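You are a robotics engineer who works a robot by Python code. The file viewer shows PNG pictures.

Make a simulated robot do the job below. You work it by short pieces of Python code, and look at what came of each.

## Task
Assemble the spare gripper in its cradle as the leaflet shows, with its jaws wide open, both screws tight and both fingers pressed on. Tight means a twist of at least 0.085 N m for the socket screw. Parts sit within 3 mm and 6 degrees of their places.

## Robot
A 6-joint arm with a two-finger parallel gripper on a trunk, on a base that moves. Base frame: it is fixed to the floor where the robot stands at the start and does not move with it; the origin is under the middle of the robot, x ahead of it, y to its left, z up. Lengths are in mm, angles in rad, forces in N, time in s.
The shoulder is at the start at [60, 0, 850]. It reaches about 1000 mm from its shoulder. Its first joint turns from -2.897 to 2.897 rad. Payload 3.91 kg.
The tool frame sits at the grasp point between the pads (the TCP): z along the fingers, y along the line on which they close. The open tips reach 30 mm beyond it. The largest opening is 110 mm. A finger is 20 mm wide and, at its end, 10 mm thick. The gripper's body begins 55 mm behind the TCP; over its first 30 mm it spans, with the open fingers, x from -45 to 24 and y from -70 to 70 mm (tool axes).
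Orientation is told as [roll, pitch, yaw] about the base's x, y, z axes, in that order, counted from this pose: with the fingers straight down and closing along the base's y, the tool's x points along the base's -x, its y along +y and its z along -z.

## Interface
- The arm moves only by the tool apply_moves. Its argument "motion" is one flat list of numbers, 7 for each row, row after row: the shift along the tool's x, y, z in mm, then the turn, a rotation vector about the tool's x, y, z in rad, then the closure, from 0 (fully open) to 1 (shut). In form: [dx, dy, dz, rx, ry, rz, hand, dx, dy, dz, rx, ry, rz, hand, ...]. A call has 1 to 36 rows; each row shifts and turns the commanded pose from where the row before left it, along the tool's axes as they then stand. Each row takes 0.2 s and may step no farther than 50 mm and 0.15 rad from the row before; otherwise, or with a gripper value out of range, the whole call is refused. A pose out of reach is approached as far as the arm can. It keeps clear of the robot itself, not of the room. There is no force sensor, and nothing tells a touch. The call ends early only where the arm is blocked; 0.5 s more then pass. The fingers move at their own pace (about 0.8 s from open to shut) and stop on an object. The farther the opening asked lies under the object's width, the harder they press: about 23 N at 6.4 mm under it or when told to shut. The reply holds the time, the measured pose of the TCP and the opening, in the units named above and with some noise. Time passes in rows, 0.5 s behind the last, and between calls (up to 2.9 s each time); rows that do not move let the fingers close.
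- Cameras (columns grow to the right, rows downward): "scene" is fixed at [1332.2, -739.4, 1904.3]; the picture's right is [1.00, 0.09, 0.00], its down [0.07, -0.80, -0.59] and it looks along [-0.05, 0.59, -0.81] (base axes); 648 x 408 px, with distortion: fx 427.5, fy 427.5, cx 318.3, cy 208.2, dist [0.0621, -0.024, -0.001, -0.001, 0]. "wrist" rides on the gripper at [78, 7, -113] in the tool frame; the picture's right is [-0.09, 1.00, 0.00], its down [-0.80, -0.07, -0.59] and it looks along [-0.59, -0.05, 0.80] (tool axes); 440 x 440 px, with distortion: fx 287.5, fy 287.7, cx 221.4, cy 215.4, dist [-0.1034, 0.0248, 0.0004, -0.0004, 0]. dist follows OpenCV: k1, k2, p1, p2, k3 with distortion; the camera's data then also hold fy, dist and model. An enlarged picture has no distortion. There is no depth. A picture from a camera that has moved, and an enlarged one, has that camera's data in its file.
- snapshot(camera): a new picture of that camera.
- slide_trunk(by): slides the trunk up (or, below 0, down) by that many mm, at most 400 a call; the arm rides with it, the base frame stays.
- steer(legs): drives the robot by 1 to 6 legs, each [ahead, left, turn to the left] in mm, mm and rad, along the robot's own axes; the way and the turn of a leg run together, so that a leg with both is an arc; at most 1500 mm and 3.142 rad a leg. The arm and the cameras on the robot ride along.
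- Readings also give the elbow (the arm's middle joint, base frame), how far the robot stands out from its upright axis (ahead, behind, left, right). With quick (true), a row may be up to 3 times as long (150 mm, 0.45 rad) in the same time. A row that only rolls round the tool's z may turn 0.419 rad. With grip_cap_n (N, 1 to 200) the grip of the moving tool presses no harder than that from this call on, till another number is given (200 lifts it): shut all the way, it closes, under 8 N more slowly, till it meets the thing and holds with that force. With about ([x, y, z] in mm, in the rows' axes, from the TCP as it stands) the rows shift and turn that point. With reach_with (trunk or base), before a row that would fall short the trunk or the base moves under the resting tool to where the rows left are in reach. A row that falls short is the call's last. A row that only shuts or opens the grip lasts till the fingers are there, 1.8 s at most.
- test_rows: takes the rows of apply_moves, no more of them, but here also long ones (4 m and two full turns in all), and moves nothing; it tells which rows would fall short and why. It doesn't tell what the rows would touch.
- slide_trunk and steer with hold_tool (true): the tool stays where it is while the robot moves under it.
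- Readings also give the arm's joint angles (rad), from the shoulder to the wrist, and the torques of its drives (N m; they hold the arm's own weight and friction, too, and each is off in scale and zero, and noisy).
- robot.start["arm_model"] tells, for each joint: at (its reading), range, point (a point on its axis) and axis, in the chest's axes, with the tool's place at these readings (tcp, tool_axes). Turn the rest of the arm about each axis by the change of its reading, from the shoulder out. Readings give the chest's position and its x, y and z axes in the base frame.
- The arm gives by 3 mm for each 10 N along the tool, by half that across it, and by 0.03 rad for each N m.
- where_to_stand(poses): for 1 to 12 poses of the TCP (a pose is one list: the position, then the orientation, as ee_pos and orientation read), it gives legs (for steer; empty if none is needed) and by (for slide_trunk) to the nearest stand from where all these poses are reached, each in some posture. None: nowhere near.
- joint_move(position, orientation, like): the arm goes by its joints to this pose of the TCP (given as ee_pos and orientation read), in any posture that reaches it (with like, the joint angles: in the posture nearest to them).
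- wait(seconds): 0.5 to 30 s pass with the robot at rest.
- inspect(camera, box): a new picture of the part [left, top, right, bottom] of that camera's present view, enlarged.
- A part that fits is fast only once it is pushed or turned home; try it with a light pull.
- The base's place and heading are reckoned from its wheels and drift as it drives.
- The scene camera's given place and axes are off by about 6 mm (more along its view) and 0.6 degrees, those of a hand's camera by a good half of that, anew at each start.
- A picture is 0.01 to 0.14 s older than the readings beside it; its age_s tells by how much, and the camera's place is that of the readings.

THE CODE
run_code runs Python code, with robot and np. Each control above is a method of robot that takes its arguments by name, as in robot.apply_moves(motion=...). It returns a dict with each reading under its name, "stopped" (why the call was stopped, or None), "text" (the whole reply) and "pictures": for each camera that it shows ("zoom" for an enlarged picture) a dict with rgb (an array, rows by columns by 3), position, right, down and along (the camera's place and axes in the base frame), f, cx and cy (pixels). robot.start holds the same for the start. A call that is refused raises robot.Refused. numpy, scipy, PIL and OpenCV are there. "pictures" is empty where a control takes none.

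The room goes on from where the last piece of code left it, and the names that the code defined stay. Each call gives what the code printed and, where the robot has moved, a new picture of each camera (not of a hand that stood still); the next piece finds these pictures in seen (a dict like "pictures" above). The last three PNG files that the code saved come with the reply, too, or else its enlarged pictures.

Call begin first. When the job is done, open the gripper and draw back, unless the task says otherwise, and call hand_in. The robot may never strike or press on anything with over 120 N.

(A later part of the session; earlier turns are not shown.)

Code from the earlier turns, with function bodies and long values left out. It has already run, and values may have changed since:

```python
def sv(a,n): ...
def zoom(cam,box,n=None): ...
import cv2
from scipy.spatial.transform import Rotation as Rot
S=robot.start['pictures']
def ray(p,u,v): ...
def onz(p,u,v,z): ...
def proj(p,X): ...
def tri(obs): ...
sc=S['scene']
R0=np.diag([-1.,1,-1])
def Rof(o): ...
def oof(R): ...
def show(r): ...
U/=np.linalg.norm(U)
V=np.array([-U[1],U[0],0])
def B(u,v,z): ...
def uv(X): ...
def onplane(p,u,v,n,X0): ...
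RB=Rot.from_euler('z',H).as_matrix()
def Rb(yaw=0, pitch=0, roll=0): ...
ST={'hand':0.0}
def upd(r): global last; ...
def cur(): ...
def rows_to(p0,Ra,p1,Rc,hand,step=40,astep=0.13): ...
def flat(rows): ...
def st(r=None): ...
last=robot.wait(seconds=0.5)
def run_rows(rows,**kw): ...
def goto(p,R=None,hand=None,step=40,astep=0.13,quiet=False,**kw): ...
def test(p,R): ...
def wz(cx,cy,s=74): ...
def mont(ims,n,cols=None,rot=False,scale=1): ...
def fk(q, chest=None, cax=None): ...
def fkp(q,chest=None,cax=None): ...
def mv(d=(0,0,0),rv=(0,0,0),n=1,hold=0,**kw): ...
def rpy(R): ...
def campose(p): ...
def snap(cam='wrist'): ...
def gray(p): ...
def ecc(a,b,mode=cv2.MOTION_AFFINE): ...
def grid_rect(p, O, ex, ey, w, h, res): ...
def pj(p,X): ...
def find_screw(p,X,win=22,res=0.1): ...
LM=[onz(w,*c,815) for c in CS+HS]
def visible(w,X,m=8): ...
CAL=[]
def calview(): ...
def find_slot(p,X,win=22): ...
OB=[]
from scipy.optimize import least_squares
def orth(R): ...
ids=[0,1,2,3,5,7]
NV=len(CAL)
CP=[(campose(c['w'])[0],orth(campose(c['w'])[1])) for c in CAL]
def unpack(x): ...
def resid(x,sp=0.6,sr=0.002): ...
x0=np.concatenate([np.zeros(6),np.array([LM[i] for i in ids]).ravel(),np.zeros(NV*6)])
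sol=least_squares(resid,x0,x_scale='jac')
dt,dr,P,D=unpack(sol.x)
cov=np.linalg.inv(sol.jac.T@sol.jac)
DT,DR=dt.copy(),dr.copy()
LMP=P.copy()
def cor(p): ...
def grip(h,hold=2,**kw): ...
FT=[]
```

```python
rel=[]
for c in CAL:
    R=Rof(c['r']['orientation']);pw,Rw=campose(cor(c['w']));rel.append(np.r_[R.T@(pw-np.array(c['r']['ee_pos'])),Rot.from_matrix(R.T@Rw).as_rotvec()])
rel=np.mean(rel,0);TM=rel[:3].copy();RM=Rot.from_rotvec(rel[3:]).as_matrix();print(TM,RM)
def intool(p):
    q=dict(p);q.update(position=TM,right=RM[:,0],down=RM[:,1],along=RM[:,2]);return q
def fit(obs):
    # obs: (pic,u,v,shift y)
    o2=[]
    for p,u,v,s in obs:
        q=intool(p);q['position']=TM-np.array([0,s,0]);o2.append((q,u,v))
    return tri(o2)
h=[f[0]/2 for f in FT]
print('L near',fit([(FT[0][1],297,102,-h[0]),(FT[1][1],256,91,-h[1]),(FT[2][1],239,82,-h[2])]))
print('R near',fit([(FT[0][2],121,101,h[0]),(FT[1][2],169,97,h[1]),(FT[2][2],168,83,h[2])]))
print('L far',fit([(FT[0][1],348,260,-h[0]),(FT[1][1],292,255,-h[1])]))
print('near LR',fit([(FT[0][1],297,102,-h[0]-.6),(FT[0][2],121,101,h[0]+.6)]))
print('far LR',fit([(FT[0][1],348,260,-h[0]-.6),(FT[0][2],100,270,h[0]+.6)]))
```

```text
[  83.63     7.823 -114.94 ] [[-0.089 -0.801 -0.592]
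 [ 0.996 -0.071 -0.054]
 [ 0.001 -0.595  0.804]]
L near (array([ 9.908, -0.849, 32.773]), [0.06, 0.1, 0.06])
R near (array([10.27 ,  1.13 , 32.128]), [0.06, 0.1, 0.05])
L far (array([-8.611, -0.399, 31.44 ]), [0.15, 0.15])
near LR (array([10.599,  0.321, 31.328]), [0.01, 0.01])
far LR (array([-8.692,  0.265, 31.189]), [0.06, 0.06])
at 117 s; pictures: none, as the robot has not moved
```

```python
TM=TM-np.array([0.8,0.2,1.7])
# work frame W: origin under the middle of the cradle, x to the right, y away from the robot
c=LMP[:4].mean(0);ex=(LMP[0]+LMP[2]-LMP[1]-LMP[3]);ex[2]=0;ex/=np.linalg.norm(ex);ez=np.array([0,0,1.]);ey=np.cross(ez,ex)
WF={'R':np.array([ex,ey,ez]).T,'t':c-np.array([0,0,10.0])}
def toW(X): return (np.array(X,float)-WF['t'])@WF['R']
def frW(X): return np.array(X,float)@WF['R'].T+WF['t']
LW=toW(LMP)*1.0007;LW[:,2]=[10,10,10,10,5.95,5.95];LW[:4,:2]=np.sign(LW[:4,:2])*[48,41];print(LW)
def inW(p):
    q=cor(p);o,R=campose(q);R=WF['R'].T@R;q.update(position=toW(o),right=R[:,0],down=R[:,1],along=R[:,2]);return q
def setpose(p,o,R):
    q=dict(p);q.update(position=o,right=R[:,0],down=R[:,1],along=R[:,2]);return q
def toolof(o,R):
    Rt=R@RM.T;return o-Rt@TM,Rt
EX,EY,EZ=np.eye(3)
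RW0=np.array([[0,1,0],[-1,0,0],[0,0,1.]]).T@np.eye(3)
RW0=Rot.from_euler('z',np.pi/2).as_matrix()@R0   # tool down, camera on the robot's side
def RW(yaw=0,tx=0,ty=0): return Rot.from_rotvec([tx,ty,0]).as_matrix()@Rot.from_euler('z',yaw).as_matrix()@RW0
def angW(R):
    z=R[:,2];t=np.cross([0,0,-1.],z);s=np.linalg.norm(t);t=t*(np.arcsin(min(s,1))/s if s>1e-9 else 1)
    M=Rot.from_rotvec(-t).as_matrix()@R@RW0.T;return np.array([np.arctan2(M[1,0],M[0,0]),t[0],t[1]])
class View:
    def __init__(s):
        s.raw=snap();s.w=inW(s.raw);s.o,s.R=campose(s.w);s.o0,s.R0=s.o.copy(),s.R.copy();s.pics=[];s.r=last
    def pic(s,p=None): return setpose(p or s.w,s.o,s.R)
    def zoom(s,X,size=74,mm=None):
        a=pj(s.pic(),X)[0]
        if mm: size=int(np.clip(mm*287.5/((np.array(X)-s.o)@s.R[:,2]),74,440))
        z=wz(a[0],a[1],size);s.pics.append(z);return s.pic(z)
    def tool(s): return toolof(s.o,s.R)
    def loc(s,which=range(6),sp=1.0,sr=0.0015,win=22,verb=True):
        obs=[];used=[]
        for i in which:
            if not visible(s.pic(),LW[i]): continue
            z=s.zoom(LW[i]);zb=setpose(z,frW(s.o),WF['R']@s.R);b,im=find_slot(zb,frW(LW[i]),win)
            if b is not None: obs.append((LW[i],z,pj(zb,b[0])[0]));used.append(i)
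        if not obs: print('no landmarks');return s
        def f(x):
            R=Rot.from_rotvec(x[3:]).as_matrix()@s.R0
            return np.concatenate([(pj(setpose(z,s.o0+x[:3],R),X)[0]-px)/0.3 for X,z,px in obs]+[x[:3]/sp,x[3:]/sr])
        so=least_squares(f,np.zeros(6),x_scale=[1,1,1,.003,.003,.003]);x=so.x
        s.o=s.o0+x[:3];s.R=Rot.from_rotvec(x[3:]).as_matrix()@s.R0;s.obs=obs
        if verb: print('loc',used,'shift',x[:3],x[3:]*1000,'rms',round(0.3*np.sqrt(np.mean(so.fun[:-6]**2)),2))
        return s
def toolW():
    q=inW(snap());return toolof(*campose(q))
def stW():
    p,R=toolW();print('t',last['clock'],'W',p.round(2),'yaw,tilt',angW(R).round(4),'open',last['opening'],'q',last['joint angles']);return p,R
def go(p,R=None,hand=None,step=40,astep=0.13,hold=1,quiet=False,frm=None,**kw):
    p0,Ra=frm or toolW()
    if R is None: R=Ra
    if hand is not None: ST['hand']=hand
    r=run_rows(rows_to(p0,Ra,np.array(p,float),R,ST['hand'],step,astep)+[[0]*6+[ST['hand']]]*hold,**kw)
    if 'out of reach' in r['text'] or 'short' in r['text'] or r['stopped']: print('!!',[l for l in r['text'].split('\n') if 'short' in l or 'reach' in l or 'stop' in l or 'block' in l],r['stopped'])
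    if not quiet: stW()
    return r
def rect(p,O,w,h,res=0.1,ex=EX,ey=-EY,tick=5):
    O=np.array(O,float);im,ok,xs,ys=grid_rect(p,O,ex,ey,w,h,res);im=im.copy()
    if tick:
        ox,oy=O@ex,O@ey
        for k in range(int(np.ceil((ox+xs[0])/tick)),int((ox+xs[-1])//tick)+1):
            a=int(round((k*tick-ox-xs[0])/res));cv2.line(im,(a,0),(a,10),(255,255,0),1)
            if k%2==0: cv2.putText(im,str(k*tick),(a-10,22),0,0.38,(255,255,0),1)
            for j in range(int(np.ceil((oy+ys[0])/tick)),int((oy+ys[-1])//tick)+1):
                b=int(round((j*tick-oy-ys[0])/res));cv2.circle(im,(a,b),1,(255,255,0),-1)
        for j in range(int(np.ceil((oy+ys[0])/tick)),int((oy+ys[-1])//tick)+1):
            b=int(round((j*tick-oy-ys[0])/res));cv2.line(im,(0,b),(10,b),(255,255,0),1)
            if j%2==0: cv2.putText(im,str(int(j*tick*(ey.sum()))),(12,b+4),0,0.38,(255,255,0),1)
    return im
def bright(im,g=0.6): 
    im=im['rgb'] if isinstance(im,dict) else im
    return (255*(np.asarray(im)/255.)**g).astype(np.uint8)
VC=[]
for pos,yaw in [((0,10,130),0),((0,0,130),1.57),((0,0,130),-1.57)]:
    go(pos,RW(yaw),hand=0);v=View().loc();z=v.zoom([0,0,20],mm=85);VC.append(z)
mont([bright(z) for z in VC],'a.png',3)
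mont([bright(rect(z,[0,0,26],76,76,0.17)) for z in VC],'b.png',3)
```

```text
[[ 48.    -41.     10.   ]
 [-48.    -41.     10.   ]
 [ 48.     41.     10.   ]
 [-48.     41.     10.   ]
 [113.011  -8.95    5.95 ]
 [113.009   9.025   5.95 ]]
t 118.1 W [  2.77  10.68 130.02] yaw,tilt [-0.001 -0.003  0.002] open 109.7 q [0.01, 0.531, 0.0, 1.922, 0.005, 0.691, 0.01]
loc [0, 1, 2, 3, 4, 5] shift [-0.462 -0.796  0.963] [ 0.172  0.668 -0.114] rms 0.1
t 121.1 W [ -2.32   0.98 130.77] yaw,tilt [1.571 0.004 0.001] open 109.7 q [-0.003, 0.515, 0.0, 1.953, -0.002, 0.67, -1.543]
loc [0, 1, 2, 3] shift [ 0.897 -0.046  0.221] [-0.121 -0.808  0.073] rms 0.06
t 126.8 W [  1.32   0.26 131.58] yaw,tilt [-1.573 -0.    -0.005] open 109.7 q [0.002, 0.515, 0.0, 1.955, -0.007, 0.67, 1.6]
loc [0, 1, 2, 3, 5] shift [-0.443 -0.499 -0.478] [ 0.372  1.16  -0.445] rms 0.11
at 127 s; pictures: scene, wrist, a.png, b.png
```

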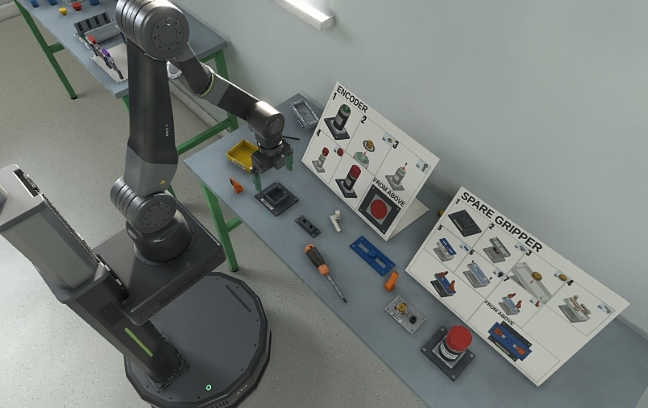

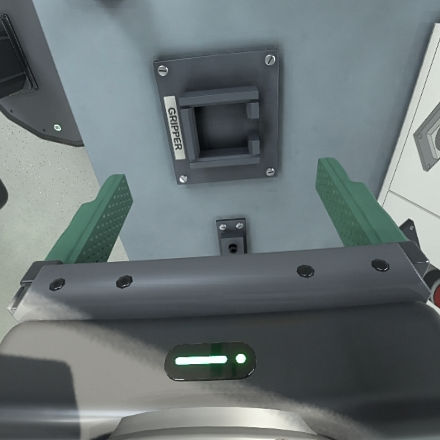

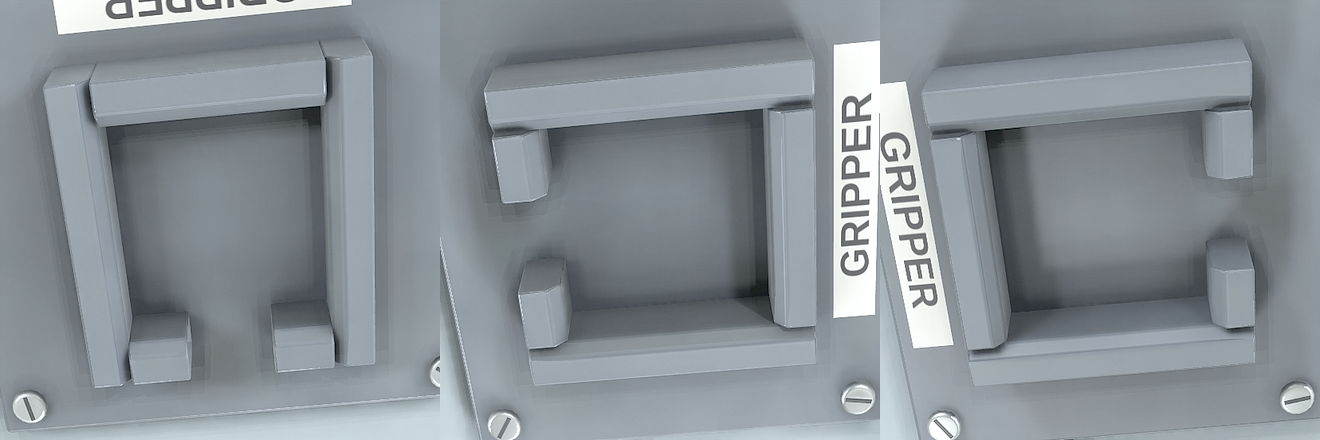

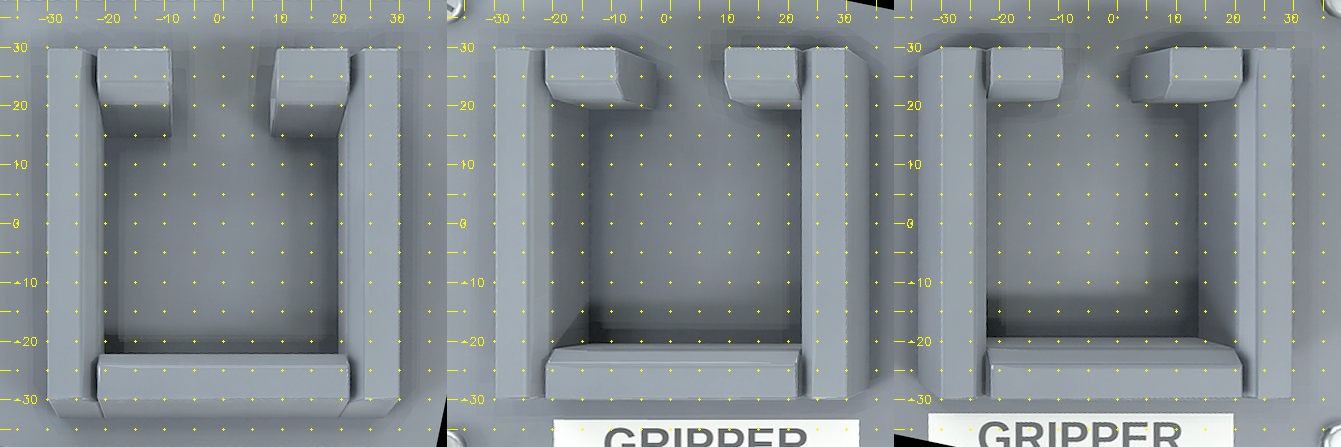

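```python
go((-120,50,200),RW(0));go((-230,270,170),RW(0))
vh1=View();z=vh1.zoom([-230,320,30],mm=150);mont([bright(z)],'a.png',scale=2)
print(onz(vh1.pic(),220,150,40))
```

```text
t 130.0 W [-119.12   48.8   199.96] yaw,tilt [0.    0.    0.005] open 109.7 q [-0.284, 0.452, 0.0, 1.752, 0.007, 0.935, 0.304]
t 132.6 W [-230.78  271.57  169.33] yaw,tilt [-0.002 -0.001 -0.003] open 109.7 q [-0.346, 0.951, 0.0, 0.953, -0.003, 1.237, 0.372]
[-226.955  295.6     40.   ]
at 133 s; pictures: scene, wrist, a.png
```

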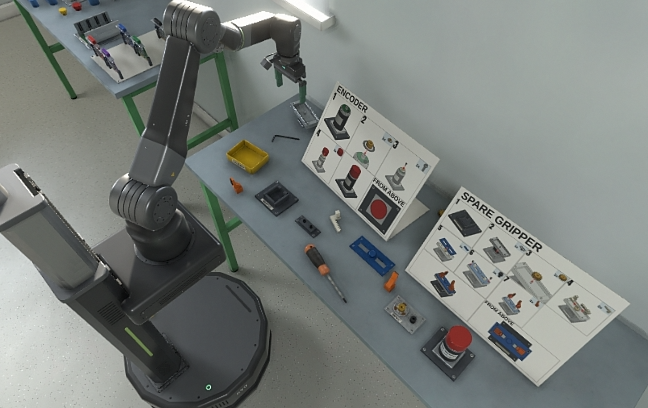

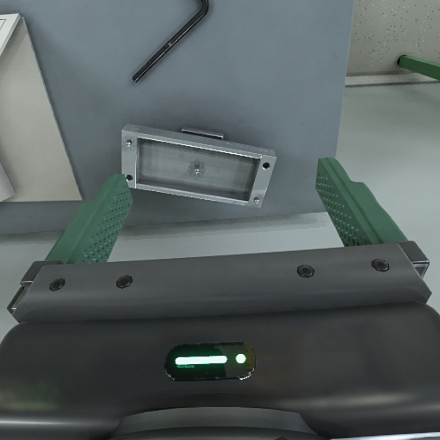

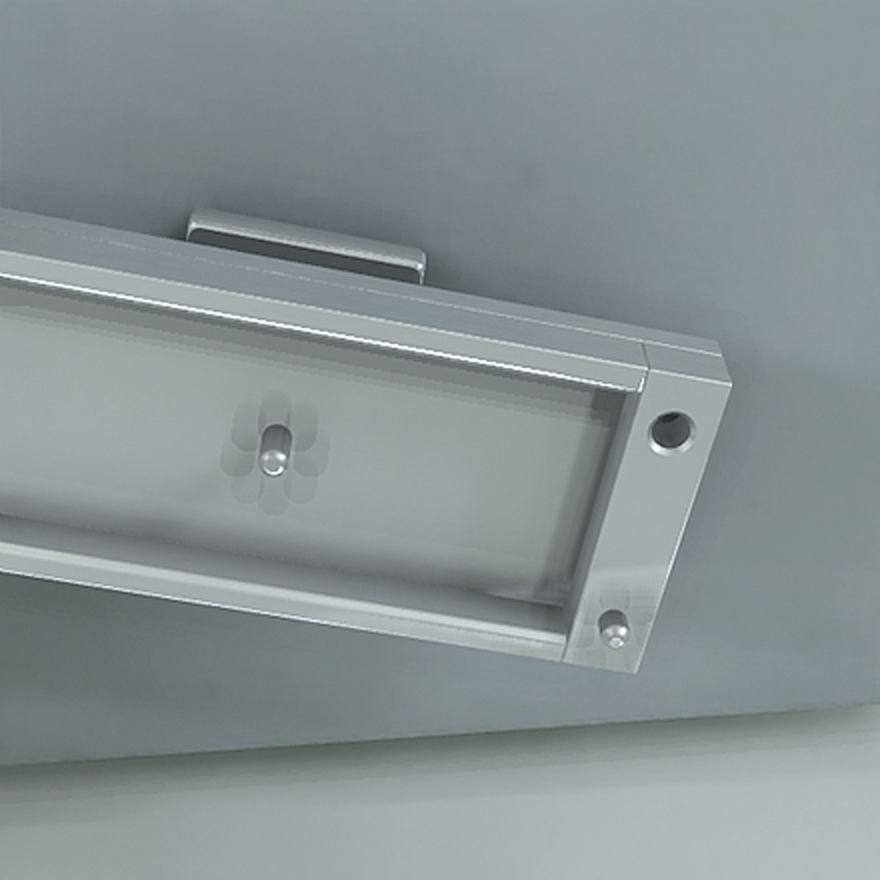

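```python
zh1=vh1.zoom(onz(vh1.pic(),199,166,45),size=170)
zh1t=[vh1.zoom(onz(vh1.pic(),a,b,45)) for a,b in [(135,160),(198,165),(260,178)]]
go((-290,290,150),RW(-np.pi/2,0.0,0));vh2=View()
print(vh2.tool())
```

```text
t 135.8 W [-290.39  289.47  150.1 ] yaw,tilt [-1.57  -0.001 -0.   ] open 109.7 q [-0.417, 1.052, 0.0, 0.805, 0.0, 1.283, 2.011]
(array([-290.387,  289.473,  150.098]), array([[-1., -0.,  0.],
       [-0.,  1., -0.],
       [-0., -0., -1.]]))
at 136 s; pictures: scene, wrist, 405_zoom.png, 406_zoom.png, 407_zoom.png
```

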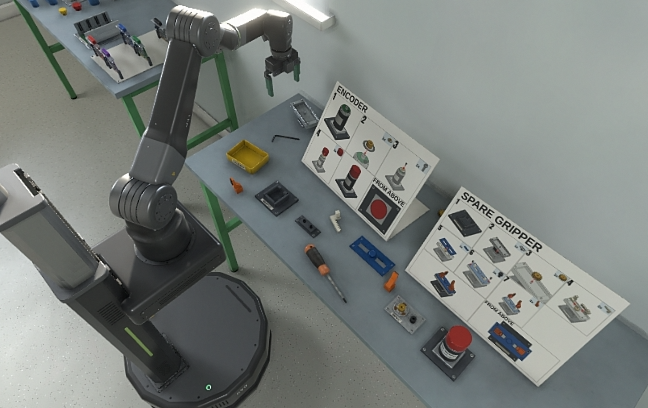

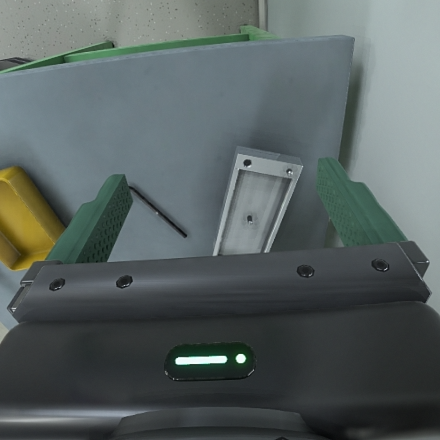

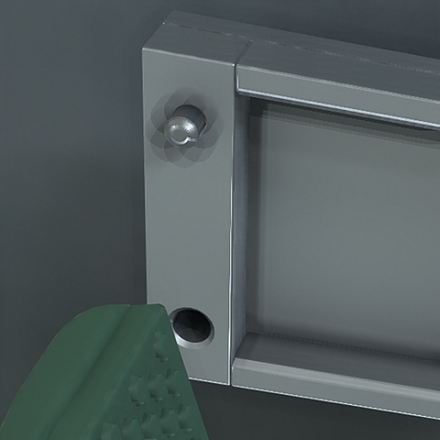

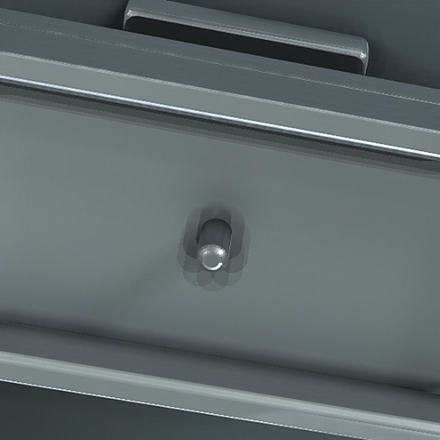

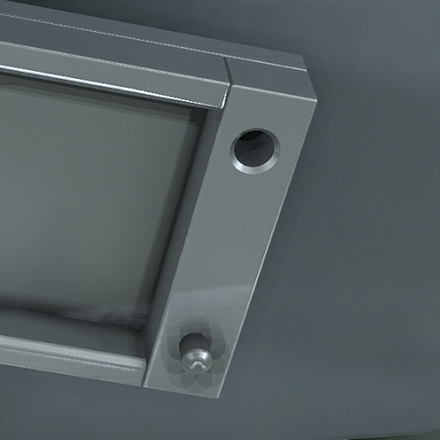

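```python
zh2=[vh2.zoom(onz(vh2.pic(),a,b,45)) for a,b in [(268,175),(248,220)]]+[vh2.zoom(onz(vh2.pic(),345,60,0),110)]
mont([bright(z) for z in zh2],'a.png')
print('hole',tri([(vh1.pic(),266,166),(vh2.pic(),247.5,163.5)]))
for a in [(354,38),(343,130)]: print('bench back edge',onz(vh2.pic(),*a,0))
for a in [(100,228),(300,212)]: print('bench back edge',onz(vh1.pic(),*a,0))
print('skirting', onz(vh1.pic(),380,85,-700))
```

```text
hole (array([-267.085,  308.583,   53.913]), [0.21, 0.21])
bench back edge [-348.439  404.525    0.   ]
bench back edge [-268.686  405.643    0.   ]
bench back edge [-58.953 405.462   0.   ]
bench back edge [-315.734  402.604    0.   ]
skirting [-742.083  425.422 -700.   ]
at 136 s; pictures: a.png
```

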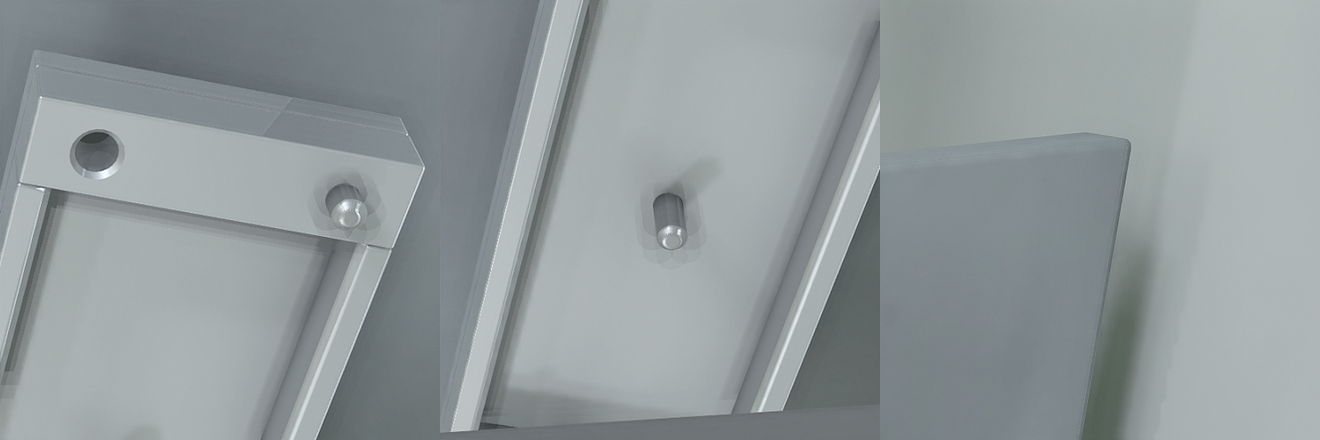

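```python
A,Bc,Cc=zh1t
pts={}
for n,o in dict(hole=[(Cc,255,151),(zh2[0],97,154)],c_fl=[(Cc,317,99),(zh2[0],40,97)],c_bl=[(Cc,218,398),(zh2[0],425,167)],dowel=[(Cc,197,362),(zh2[0],349,217)],pin=[(Bc,212,260),(zh2[1],232,240)],bot_fl=[(Cc,303,56),(zh2[0],35,51)],seam=[(Cc,307,70),(zh2[0],36,64)]).items():
    X,e=tri(o);pts[n]=X;print(n,X,e)
zt=pts['hole'][2]
for n,o in dict(hole2=(A,191,327),c_fr=(A,143,48)).items(): pts[n]=onz(*o,zt);print(n,pts[n])
pts['dowel2']=onz(A,181,133,pts['dowel'][2]);print(pts['dowel2'])
hx=pts['c_fr']-pts['c_fl'];print(np.linalg.norm(hx),np.arctan2(hx[1],hx[0]));hx/=np.linalg.norm(hx);hy=np.cross(EZ,hx)
hc=(pts['hole']+pts['hole2'])/2
for n in pts: print(n,(pts[n]-hc)@np.array([hx,hy,EZ]).T)
print(hc)
mont([rect(zh1,[hc[0],hc[1],zt],140,90,0.15,hx,-hy,tick=0)],'a.png')
print('base corners',[ (onz(Bc,a,b,z)-hc)@np.array([hx,hy,EZ]).T for a,b,z in [(131,-5,0),(368,42,0)]])
```

```text
hole [-267.326  308.615   53.941] [0.24, 0.24]
c_fl [-276.472  301.103   53.673] [0.35, 0.35]
c_bl [-261.228  354.196   53.739] [0.28, 0.28]
dowel [-257.383  342.797   59.349] [0.29, 0.29]
pin [-204.127  308.947   53.013] [0.22, 0.22]
bot_fl [-276.611  301.057   38.254] [0.38, 0.38]
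seam [-276.608  301.113   43.071] [0.24, 0.24]
hole2 [-141.205  308.941   53.941]
c_fr [-147.255  263.574   53.941]
[-151.124  274.638   59.349]
134.55723275410682 -0.28265274151902936
hole [-60.513 -17.744   0.   ]
c_fl [-67.202 -27.509  -0.269]
c_bl [-67.37   27.729  -0.202]
dowel [-60.488  17.854   5.408]
pin [ 0.084  0.201 -0.929]
bot_fl [-67.353 -27.592 -15.687]
seam [-67.356 -27.537 -10.87 ]
hole2 [60.513 17.744  0.   ]
c_fr [ 67.355 -27.509  -0.   ]
dowel2 [ 60.565 -17.963   5.408]
[-204.265  308.778   53.941]
base corners [array([ 20.641, -19.467, -53.941]), array([-20.993, -19.112, -53.941])]
at 136 s; pictures: a.png
```

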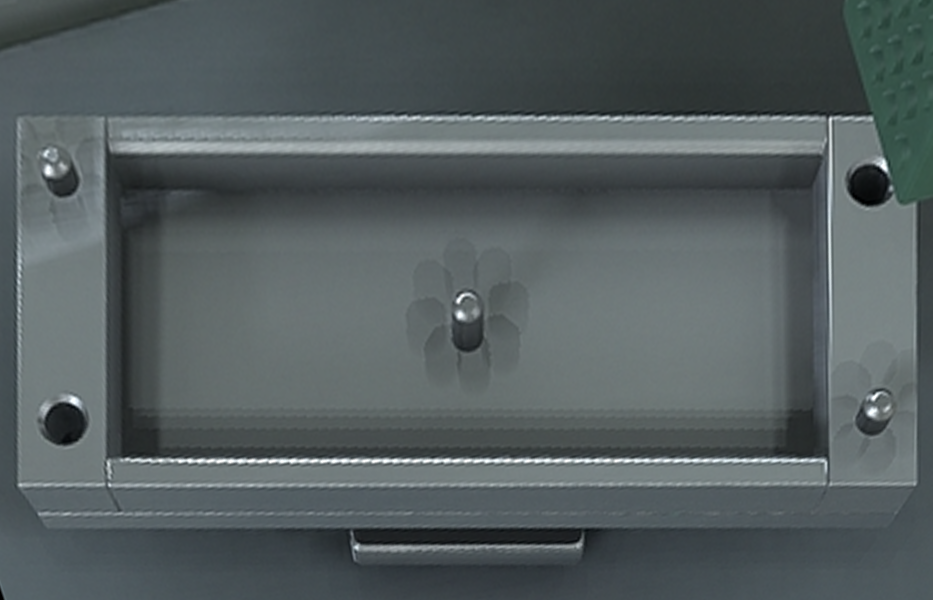

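```python
def hand_for(mm): return float(np.clip(1-mm/110,0,1))
def settle(p,R,tol=0.8,atol=0.004,n=3):
    p=np.array(p,float)
    for i in range(n):
        p0,Ra=toolW();e=p-p0;a=Rot.from_matrix(Ra.T@R).as_rotvec()
        if np.abs(e).max()<tol and np.abs(a).max()<atol: break
        go(p,R,quiet=True,frm=(p0,Ra))
    return stW()
yawH=np.arctan2(hx[1],hx[0]);RH=RW(-np.pi/2+yawH)
go([hc[0],hc[1]-5,150],RH,hand=hand_for(78));go([hc[0],hc[1],100],RH);settle([hc[0],hc[1],100],RH)
v=View();z=v.zoom(hc,mm=170)
im=z['rgb'].copy()
for n in pts:
    a=pj(z,pts[n])[0];cv2.circle(im,(int(a[0]),int(a[1])),2,(255,0,0),-1)
mont([im],'a.png',scale=1.6);zoom('scene',[250,30,358,140],'b.png')
```

```text
t 137.0 W [-204.15  302.82  149.75] yaw,tilt [-1.85  -0.003  0.005] open 78.2 q [-0.29, 1.025, 0.0, 0.859, 0.005, 1.257, 2.162]
t 138.1 W [-201.67  307.9    99.87] yaw,tilt [-1.857  0.004 -0.004] open 78.2 q [-0.286, 1.098, 0.0, 0.864, -0.005, 1.173, 2.171]
t 139.7 W [-204.4   307.06   99.04] yaw,tilt [-1.848  0.001 -0.005] open 78.2 q [-0.293, 1.1, 0.0, 0.866, -0.005, 1.176, 2.168]
at 140 s; pictures: scene, wrist, a.png, b.png
```

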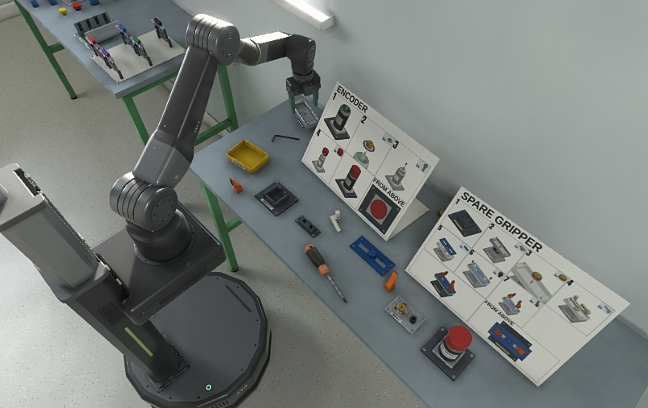

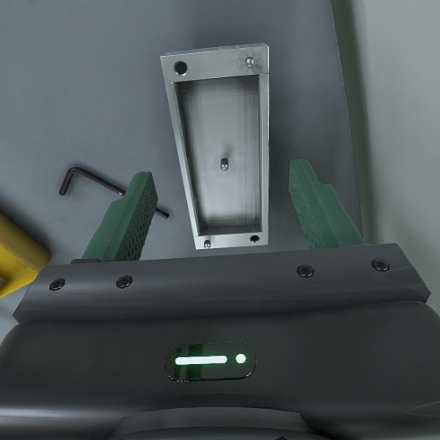

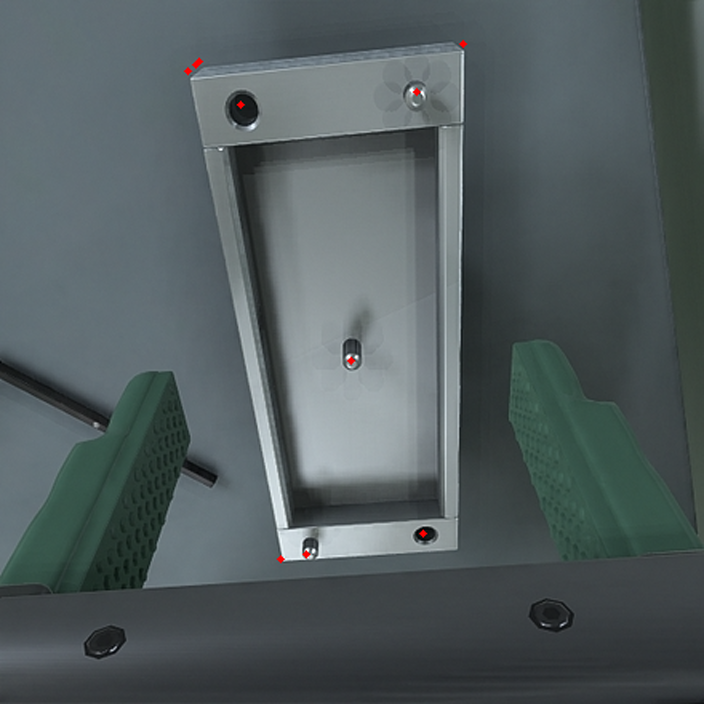

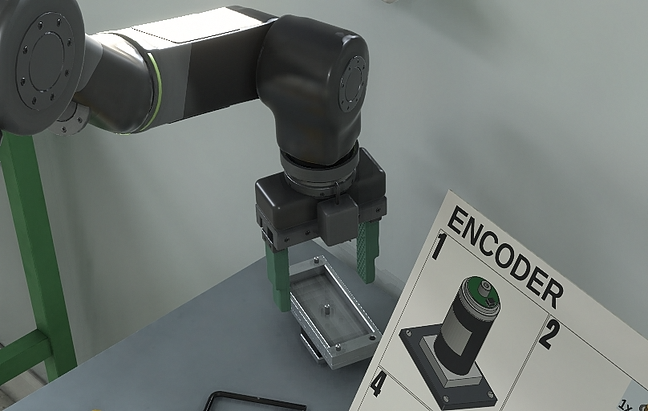

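```python
go([hc[0],hc[1],66],RH,step=15)
grip(1,6);print(last['opening']);stW()
v=View();zg=v.zoom(hc,mm=170)
mont([zg],'a.png',scale=1.6);zoom('scene',[250,50,358,140],'b.png')
```

```text
t 140.7 W [-205.37  309.83   66.39] yaw,tilt [-1.856 -0.002  0.003] open 78.2 q [-0.29, 1.15, 0.0, 0.857, 0.005, 1.133, 2.169]
55.9
t 142.7 W [-206.58  310.61   67.63] yaw,tilt [-1.857 -0.003  0.004] open 55.9 q [-0.29, 1.15, 0.0, 0.855, 0.005, 1.136, 2.169]
at 143 s; pictures: scene, wrist, a.png, b.png
```

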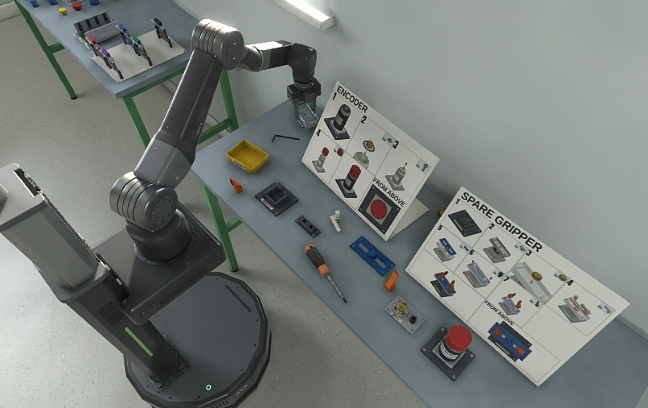

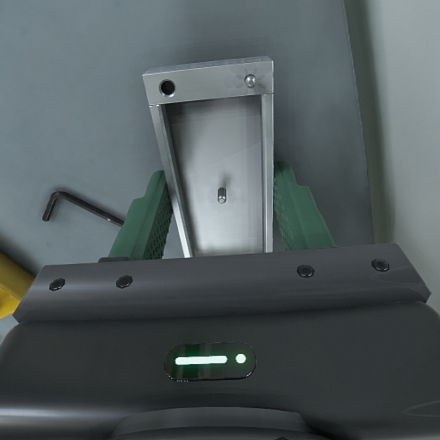

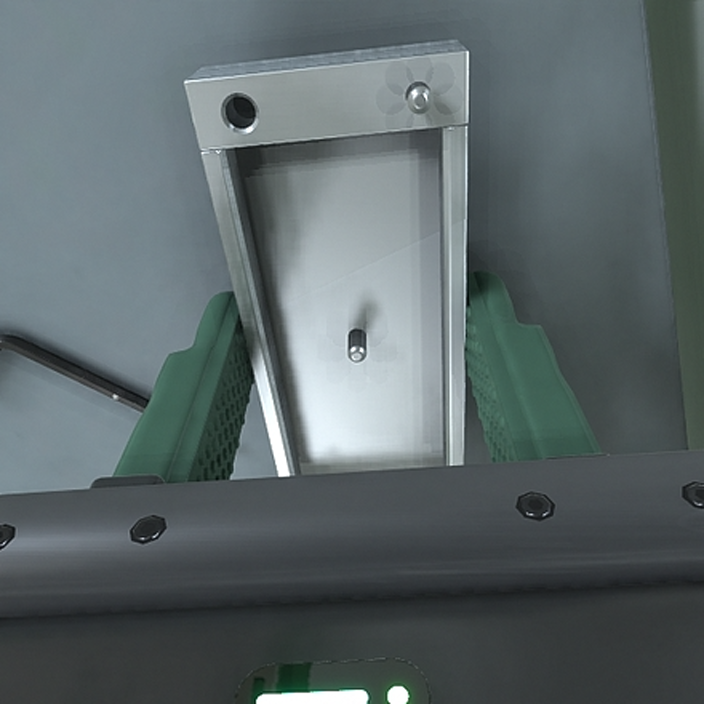

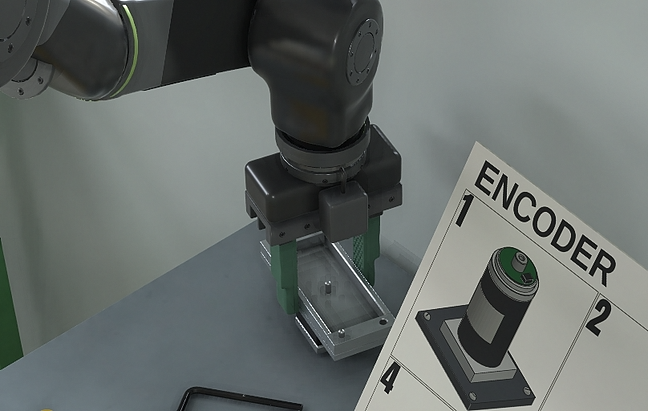

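```python
p,R=toolW()
go(p+[0,0,30],R,step=10);go(p+[0,-20,110],R,step=25);go([-120,60,190],R,step=30);go([-40,0,190],RW(-2.6),step=30)
upd(robot.wait(seconds=0.5))
def szoom(XW,s=108,n=None):
    a=pj(sc,frW(XW)+SOFF)[0];h=s*408/648
    l=int(np.clip(a[0]-s/2,0,648-s));t=int(np.clip(a[1]-h/2,0,408-h))
    return zoom('scene',[l,t,l+s,t+int(h)],n)
SOFF=onz(sc,276,198,810)-frW([0,0,15]);print(SOFF)
z=szoom(toolW()[0]-[0,0,20]);mont([bright(z)],'a.png',scale=1.5)
```

```text
t 143.8 W [-206.7   310.82   95.79] yaw,tilt [-1.858 -0.004  0.004] open 55.9 q [-0.291, 1.11, 0.0, 0.848, 0.005, 1.183, 2.171]
t 145.6 W [-205.68  288.97  178.25] yaw,tilt [-1.858  0.002  0.004] open 55.9 q [-0.3, 0.963, 0.0, 0.897, 0.003, 1.276, 2.182]
t 147.9 W [-119.89   61.22  188.41] yaw,tilt [-1.856  0.001  0.003] open 55.9 q [-0.278, 0.49, 0.0, 1.733, 0.005, 0.913, 2.157]
t 150.3 W [-38.58  -1.42 191.64] yaw,tilt [-2.597 -0.003  0.001] open 55.9 q [-0.11, 0.367, 0.0, 1.913, 0.002, 0.86, 2.73]
[-13.101  12.112  -2.643]
at 151 s; pictures: scene, wrist, a.png
```

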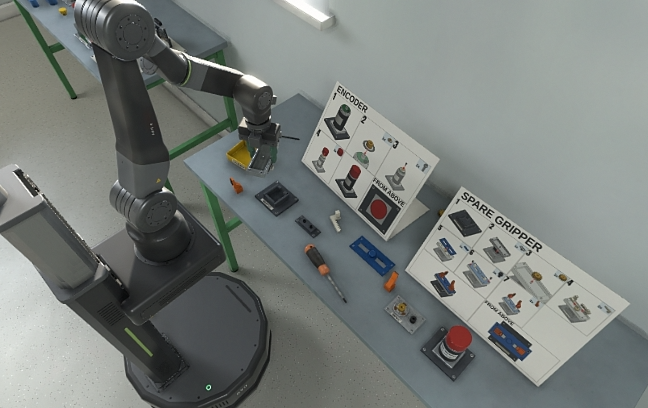

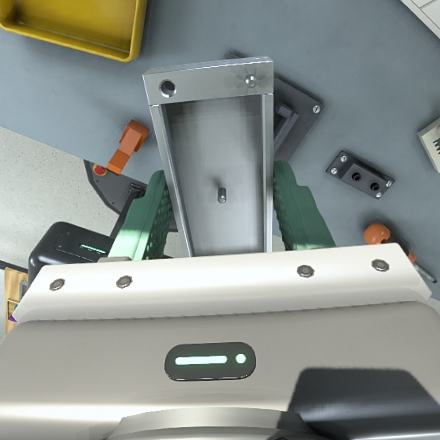

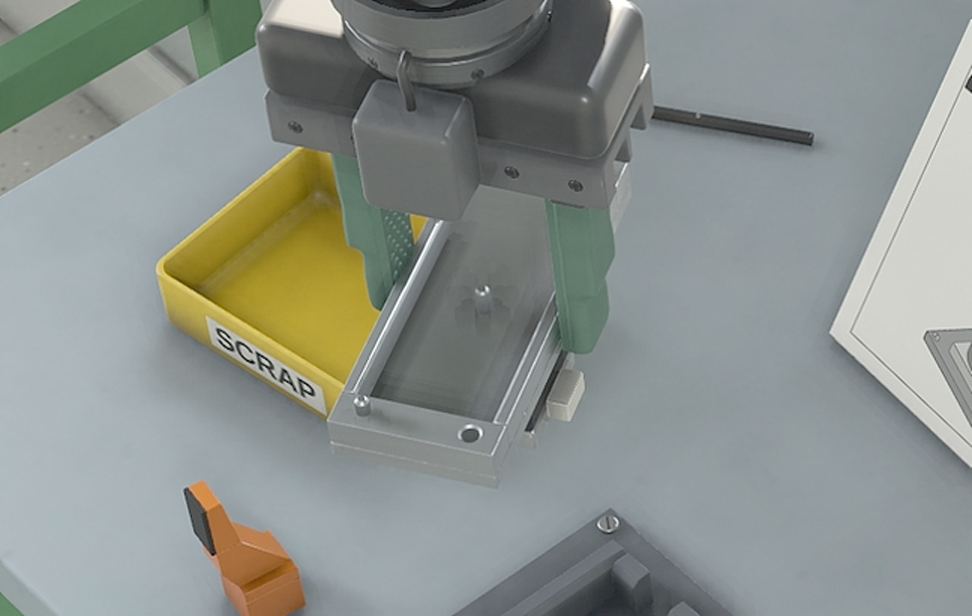

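```python
from scipy.ndimage import map_coordinates,gaussian_filter
def seg(a,b,n=None,trim=0.08):
    a=np.array(a,float);b=np.array(b,float);L=np.linalg.norm(b-a);n=n or max(4,int(L/1.0))
    s=np.linspace(trim,1-trim,n)[:,None];return np.c_[a+s*(b-a),np.tile((b-a)/L,(n,1))]
def circ(c,r,n=36,a0=0,a1=2*np.pi):
    a=np.linspace(a0,a1,n,endpoint=False);return np.c_[c[0]+r*np.cos(a),c[1]+r*np.sin(a),c[2]+0*a,-np.sin(a),np.cos(a),0*a]
def poly(P,closed=True,**k):
    return np.vstack([seg(P[i],P[(i+1)%len(P)],**k) for i in range(len(P)-(0 if closed else 1))])
def xf(E,R,t): return np.c_[E[:,:3]@R.T+t,E[:,3:]@R.T]
def Rv(r): return Rot.from_rotvec(r).as_matrix()
def Rz(a): return Rv([0,0,a])
def edgefit(pics,model,x0,sig,rngs=(10,6,4,3),thr=2.0,masks=None,verb=True,chan=None):
    x0=np.array(x0,float);x=x0.copy();sig=np.array(sig,float);free=sig>0
    ims=[gaussian_filter((chan(p['rgb']) if chan else np.sqrt(np.asarray(p['rgb'],float))*16),(0.8,0.8,0)) for p in pics]
    def mod(x,k):
        E=model(x);return E[k] if isinstance(E,list) else E
    for rg in rngs:
        M=[]
        for k,p in enumerate(pics):
            E=mod(x,k);a=pj(p,E[:,:3]);t=pj(p,E[:,:3]+0.1*E[:,3:])-a;t/=np.linalg.norm(t,axis=1)[:,None];n=np.c_[-t[:,1],t[:,0]]
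            h,w=ims[k].shape[:2];ok=(a[:,0]>rg+2)&(a[:,0]<w-rg-3)&(a[:,1]>rg+2)&(a[:,1]<h-rg-3)
            if masks is not None and masks[k] is not None: ok&=masks[k][np.clip(a[:,1].astype(int),0,h-1),np.clip(a[:,0].astype(int),0,w-1)]
            idx=np.where(ok)[0];s=np.arange(-rg-1,rg+1.01,0.5);prof=0
            if len(idx)==0: M.append((idx,np.zeros((0,2)),np.zeros((0,2))));continue
            for o in (-1.5,0,1.5):
                Q=a[idx,None,:]+s[None,:,None]*n[idx,None,:]+o*t[idx,None,:]
                prof=prof+np.stack([map_coordinates(ims[k][...,c],[Q[...,1],Q[...,0]],order=1,mode='nearest') for c in range(ims[k].shape[2])],-1)/3
            g=np.sqrt(((prof[:,2:]-prof[:,:-2])**2).mean(-1));s=s[1:-1]
            j=np.clip(np.argmax(g*np.exp(-0.5*(s/(rg*0.9))**2),1),1,len(s)-2);ii=np.arange(len(idx))
            for _ in range(3):
                j=np.clip(j+(g[ii,j+1]>g[ii,j]).astype(int)-(g[ii,j-1]>g[ii,j]).astype(int),1,len(s)-2)
            g0,g1,g2=g[ii,j-1],g[ii,j],g[ii,j+1];d=s[j]+0.5*np.clip(0.5*(g0-g2)/np.minimum(g0-2*g1+g2,-1e-6),-1,1)
            good=(g1>thr)&(g1>=g0)&(g1>=g2);M.append((idx[good],(a[idx]+d[:,None]*n[idx])[good],n[idx][good]))
        def f(y):
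            xx=x.copy();xx[free]=y;out=[];E_=model(xx)
            for k,(idx,q,n) in enumerate(M):
                if len(idx):
                    E=E_[k] if isinstance(E_,list) else E_
                    r=((pj(pics[k],E[idx,:3])-q)*n).sum(1);c=max(rg/4,0.8);out.append(np.sign(r)*c*np.sqrt(np.log1p((r/c)**2)))
            return np.concatenate(out+[((xx-x0)[free]/sig[free])])
        so=least_squares(f,x[free],x_scale=sig[free]);x[free]=so.x
    nres=sum(len(m[0]) for m in M);rms=np.sqrt(np.mean(so.fun[:nres]**2))
    sd=np.zeros(len(x));sd[free]=np.sqrt(np.diag(np.linalg.inv(so.jac.T@so.jac)))
    if verb: print('fit',x.round(4),'sd',sd.round(4),'n',[len(m[0]) for m in M],'rms',round(rms,2))
    EF['sd']=sd;EF['rms']=rms;EF['n']=nres
    return x
EF={}
def over(p,E,scale=1,col=(255,0,0),g=0.7,im=None):
    if im is None: im=cv2.resize(bright(p,g),None,fx=scale,fy=scale,interpolation=cv2.INTER_CUBIC)
    for a in (pj(p,np.atleast_2d(E)[:,:3])+0.5)*scale-0.5:
        if 0<=a[0]<im.shape[1]-1 and 0<=a[1]<im.shape[0]-1: i,j=int(round(a[1])),int(round(a[0]));im[i:i+2,j:j+2]=col
    return im
def tz(X,size=74,mm=None):
    # zoom on a point given in the tool frame; picture in the tool frame
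    w=intool(S['wrist']);a=pj(w,X)[0]
    if mm: size=int(np.clip(mm*287.5/((np.array(X)-TM)@RM[:,2]),74,440))
    return intool(wz(a[0],a[1],size))
go([0,0,150],RW(-np.pi/2))
RTH=np.diag([-1.,1,-1])  # housing axes in the tool frame
def hmodel(x):
    E=np.vstack([seg([-67.3,-27.6,0],[-67.3,27.6,0]),seg([-67.3,27.6,0],[20,27.6,0],trim=0.01),seg([-67.3,-27.6,0],[20,-27.6,0],trim=0.01),circ([-60.5,-17.8,0],x[6]),circ([0,0,-0.9],x[7],12)])
    return xf(E,Rv(x[3:6])@RTH,x[:3])
zs=[tz([60,-16,13]),tz([60,16,13]),tz([5,0,13],mm=62)]
xh=edgefit(zs,hmodel,[-2,0,13.5,0,0,0,3.7,1.3],[3,2,3,.01,.01,.01,.3,0],rngs=(20,10,6,3))
mont([over(z,hmodel(xh)) for z in zs],'a.png')
```

```text
t 152.8 W [ -0.58  -0.8  148.78] yaw,tilt [-1.575 -0.001  0.003] open 55.9 q [0.002, 0.471, 0.0, 1.941, 0.005, 0.73, 1.593]
fit [-1.318  0.146 13.79   0.007 -0.006 -0.005  1.815  1.3  ] sd [0.013 0.025 0.093 0.005 0.002 0.    0.029 0.   ] n [68, 48, 106] rms 0.5
at 153 s; pictures: scene, wrist, a.png
```

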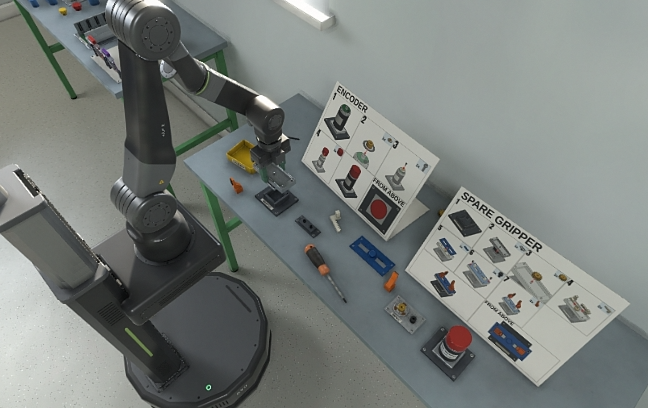

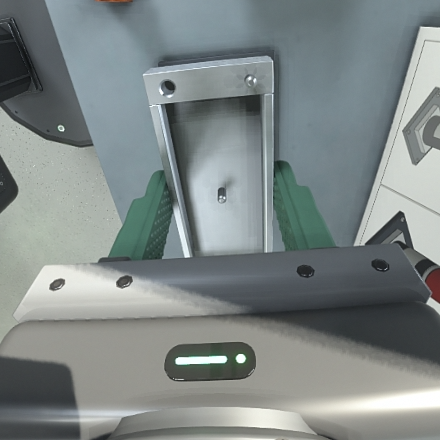

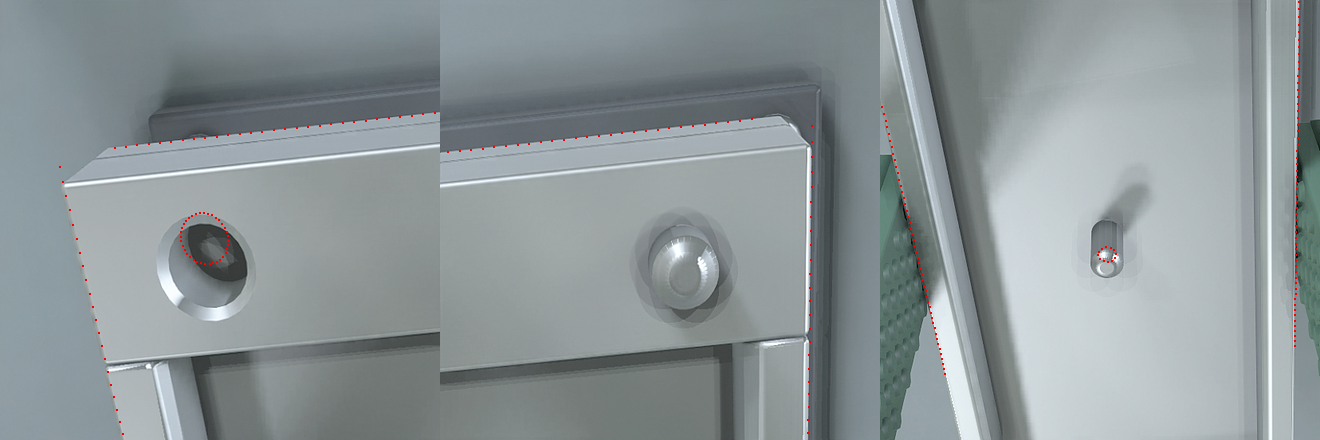

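```python
xh=edgefit(zs,hmodel,[-3.7,0,13.8,0,0,0,3.7,1.3],[1,1,2,.005,.005,.01,.3,0],rngs=(8,6,4,3))
mont([over(z,hmodel(xh)) for z in zs],'a.png')
```

```text
fit [-3.364  0.097 13.758 -0.005 -0.003 -0.005  3.039  1.3  ] sd [0.014 0.02  0.078 0.003 0.002 0.    0.016 0.   ] n [82, 47, 115] rms 0.47
at 153 s; pictures: a.png
```

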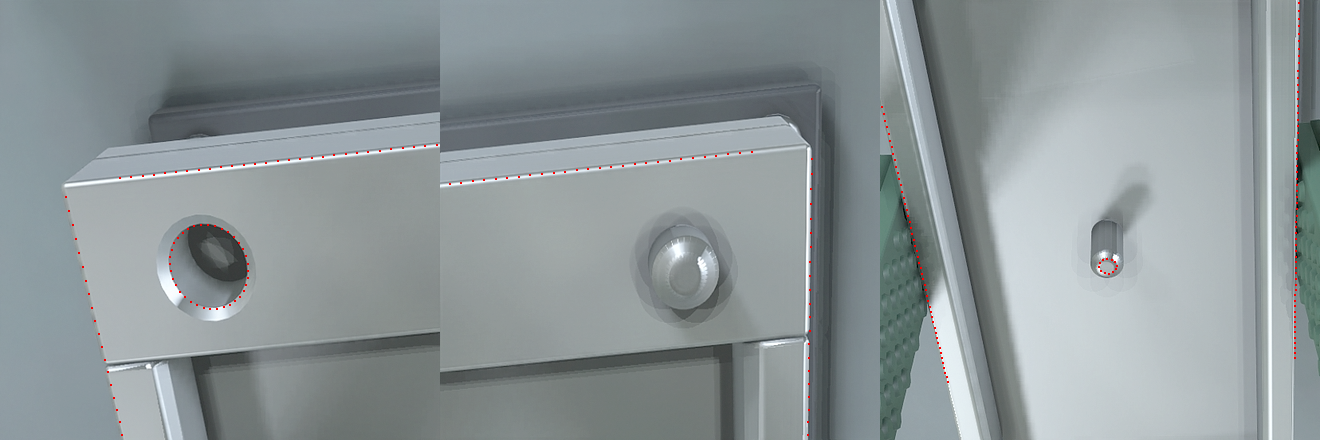

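```python
RHt=Rv(xh[3:6])@RTH
Rg=RHt.T   # tool orientation that makes the housing square with W
print(angW(Rg))
Rg=RW(angW(Rg)[0])
tH=np.array([-3.5,-0.1,0])
go(tH+[0,0,115],Rg,step=15);go(tH+[0,0,105],Rg,step=5);go(tH+[0,0,98],Rg,step=5)
z=szoom([0,0,45],108);mont([bright(z)],'a.png',scale=1.5)
```

```text
[-1.576 -0.005  0.003]
t 153.8 W [ -5.44   0.56 115.43] yaw,tilt [-1.575  0.004 -0.005] open 55.9 q [-0.014, 0.553, 0.0, 1.969, -0.005, 0.614, 1.618]
t 155.0 W [ -3.85   0.45 104.43] yaw,tilt [-1.579 -0.002  0.006] open 55.9 q [-0.002, 0.581, 0.0, 1.965, 0.007, 0.595, 1.597]
t 155.6 W [-1.49  0.39 97.34] yaw,tilt [-1.576  0.002 -0.001] open 55.9 q [-0.003, 0.599, 0.0, 1.976, -0.003, 0.564, 1.606]
at 156 s; pictures: scene, wrist, a.png
```

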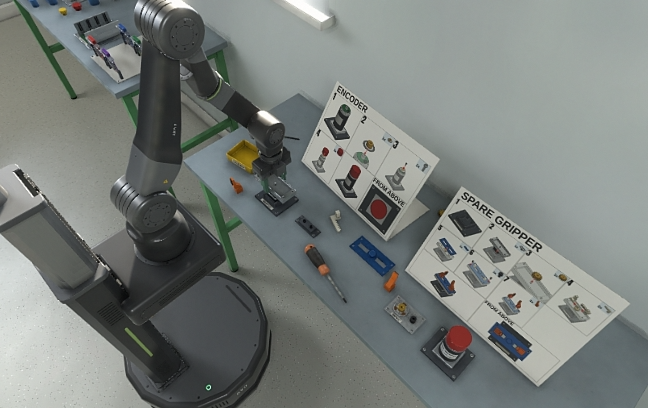

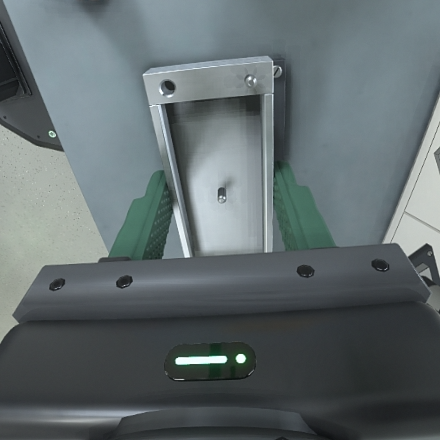

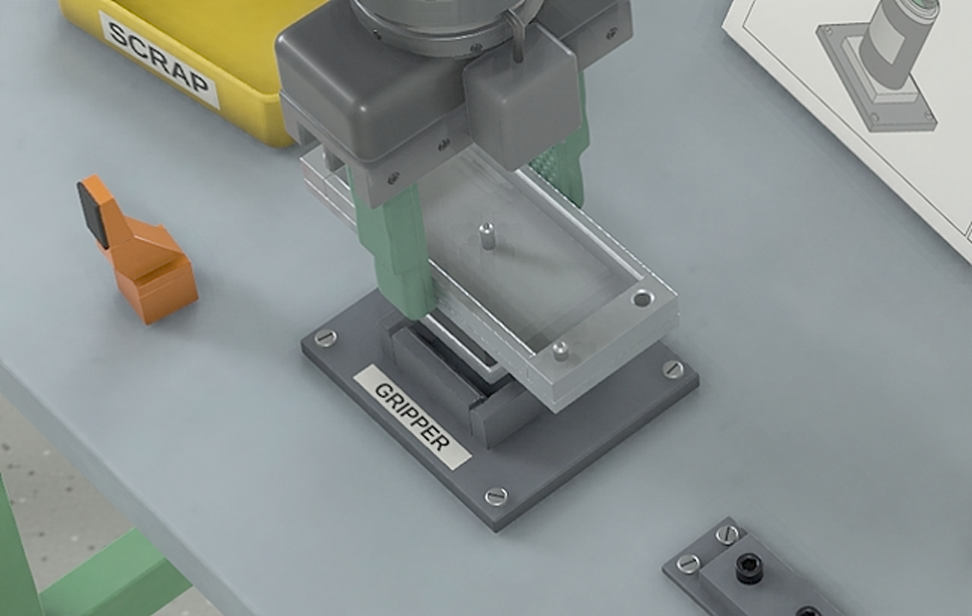

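```python
def shift(d,step=10,hold=1,quiet=False,**kw):
    R=toolW()[1] if 'Rc' not in kw else kw.pop('Rc');d=np.array(d,float);n=int(max(1,np.ceil(np.linalg.norm(d)/step)))
    r=mv(R.T@d,n=n,hold=hold,**kw)
    if 'short' in r['text'] or r['stopped']: print('!!',[l for l in r['text'].split('\n') if 'short' in l or 'stop' in l or 'block' in l],r['stopped'])
    if not quiet:
        p,R=stW();print('    ee',toW(last['ee_pos']).round(1),'tq',last['joint torques']);return p,R
shift([-1.8,-0.4,-1])
shift([0,0,-4],2)
shift([0,0,-4],2)
z=szoom([0,0,45],108);mont([bright(z)],'a.png',scale=1.5)
```

```text
t 156.2 W [-2.33 -0.59 96.96] yaw,tilt [-1.576  0.003 -0.001] open 55.9 q [-0.009, 0.599, 0.0, 1.979, -0.003, 0.56, 1.613]
    ee [-4.   1.3 99. ] tq [0.52, -16.37, 0.63, -5.0, -0.53, 0.07, -0.25]
t 156.9 W [-3.3  -1.2  93.48] yaw,tilt [-1.577  0.002 -0.002] open 55.9 q [-0.01, 0.607, 0.0, 1.979, -0.003, 0.55, 1.614]
    ee [-3.9  0.4 95.4] tq [-0.02, -16.99, 0.1, -4.99, -0.58, -0.04, -0.17]
t 157.8 W [-2.66  0.64 88.11] yaw,tilt [-1.577  0.003 -0.001] open 55.9 q [-0.007, 0.621, 0.0, 1.981, -0.002, 0.536, 1.609]
    ee [-2.7  1.3 90.7] tq [0.62, -17.26, 0.32, -4.09, -0.67, -0.06, -0.2]
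at 158 s; pictures: scene, wrist, a.png
```

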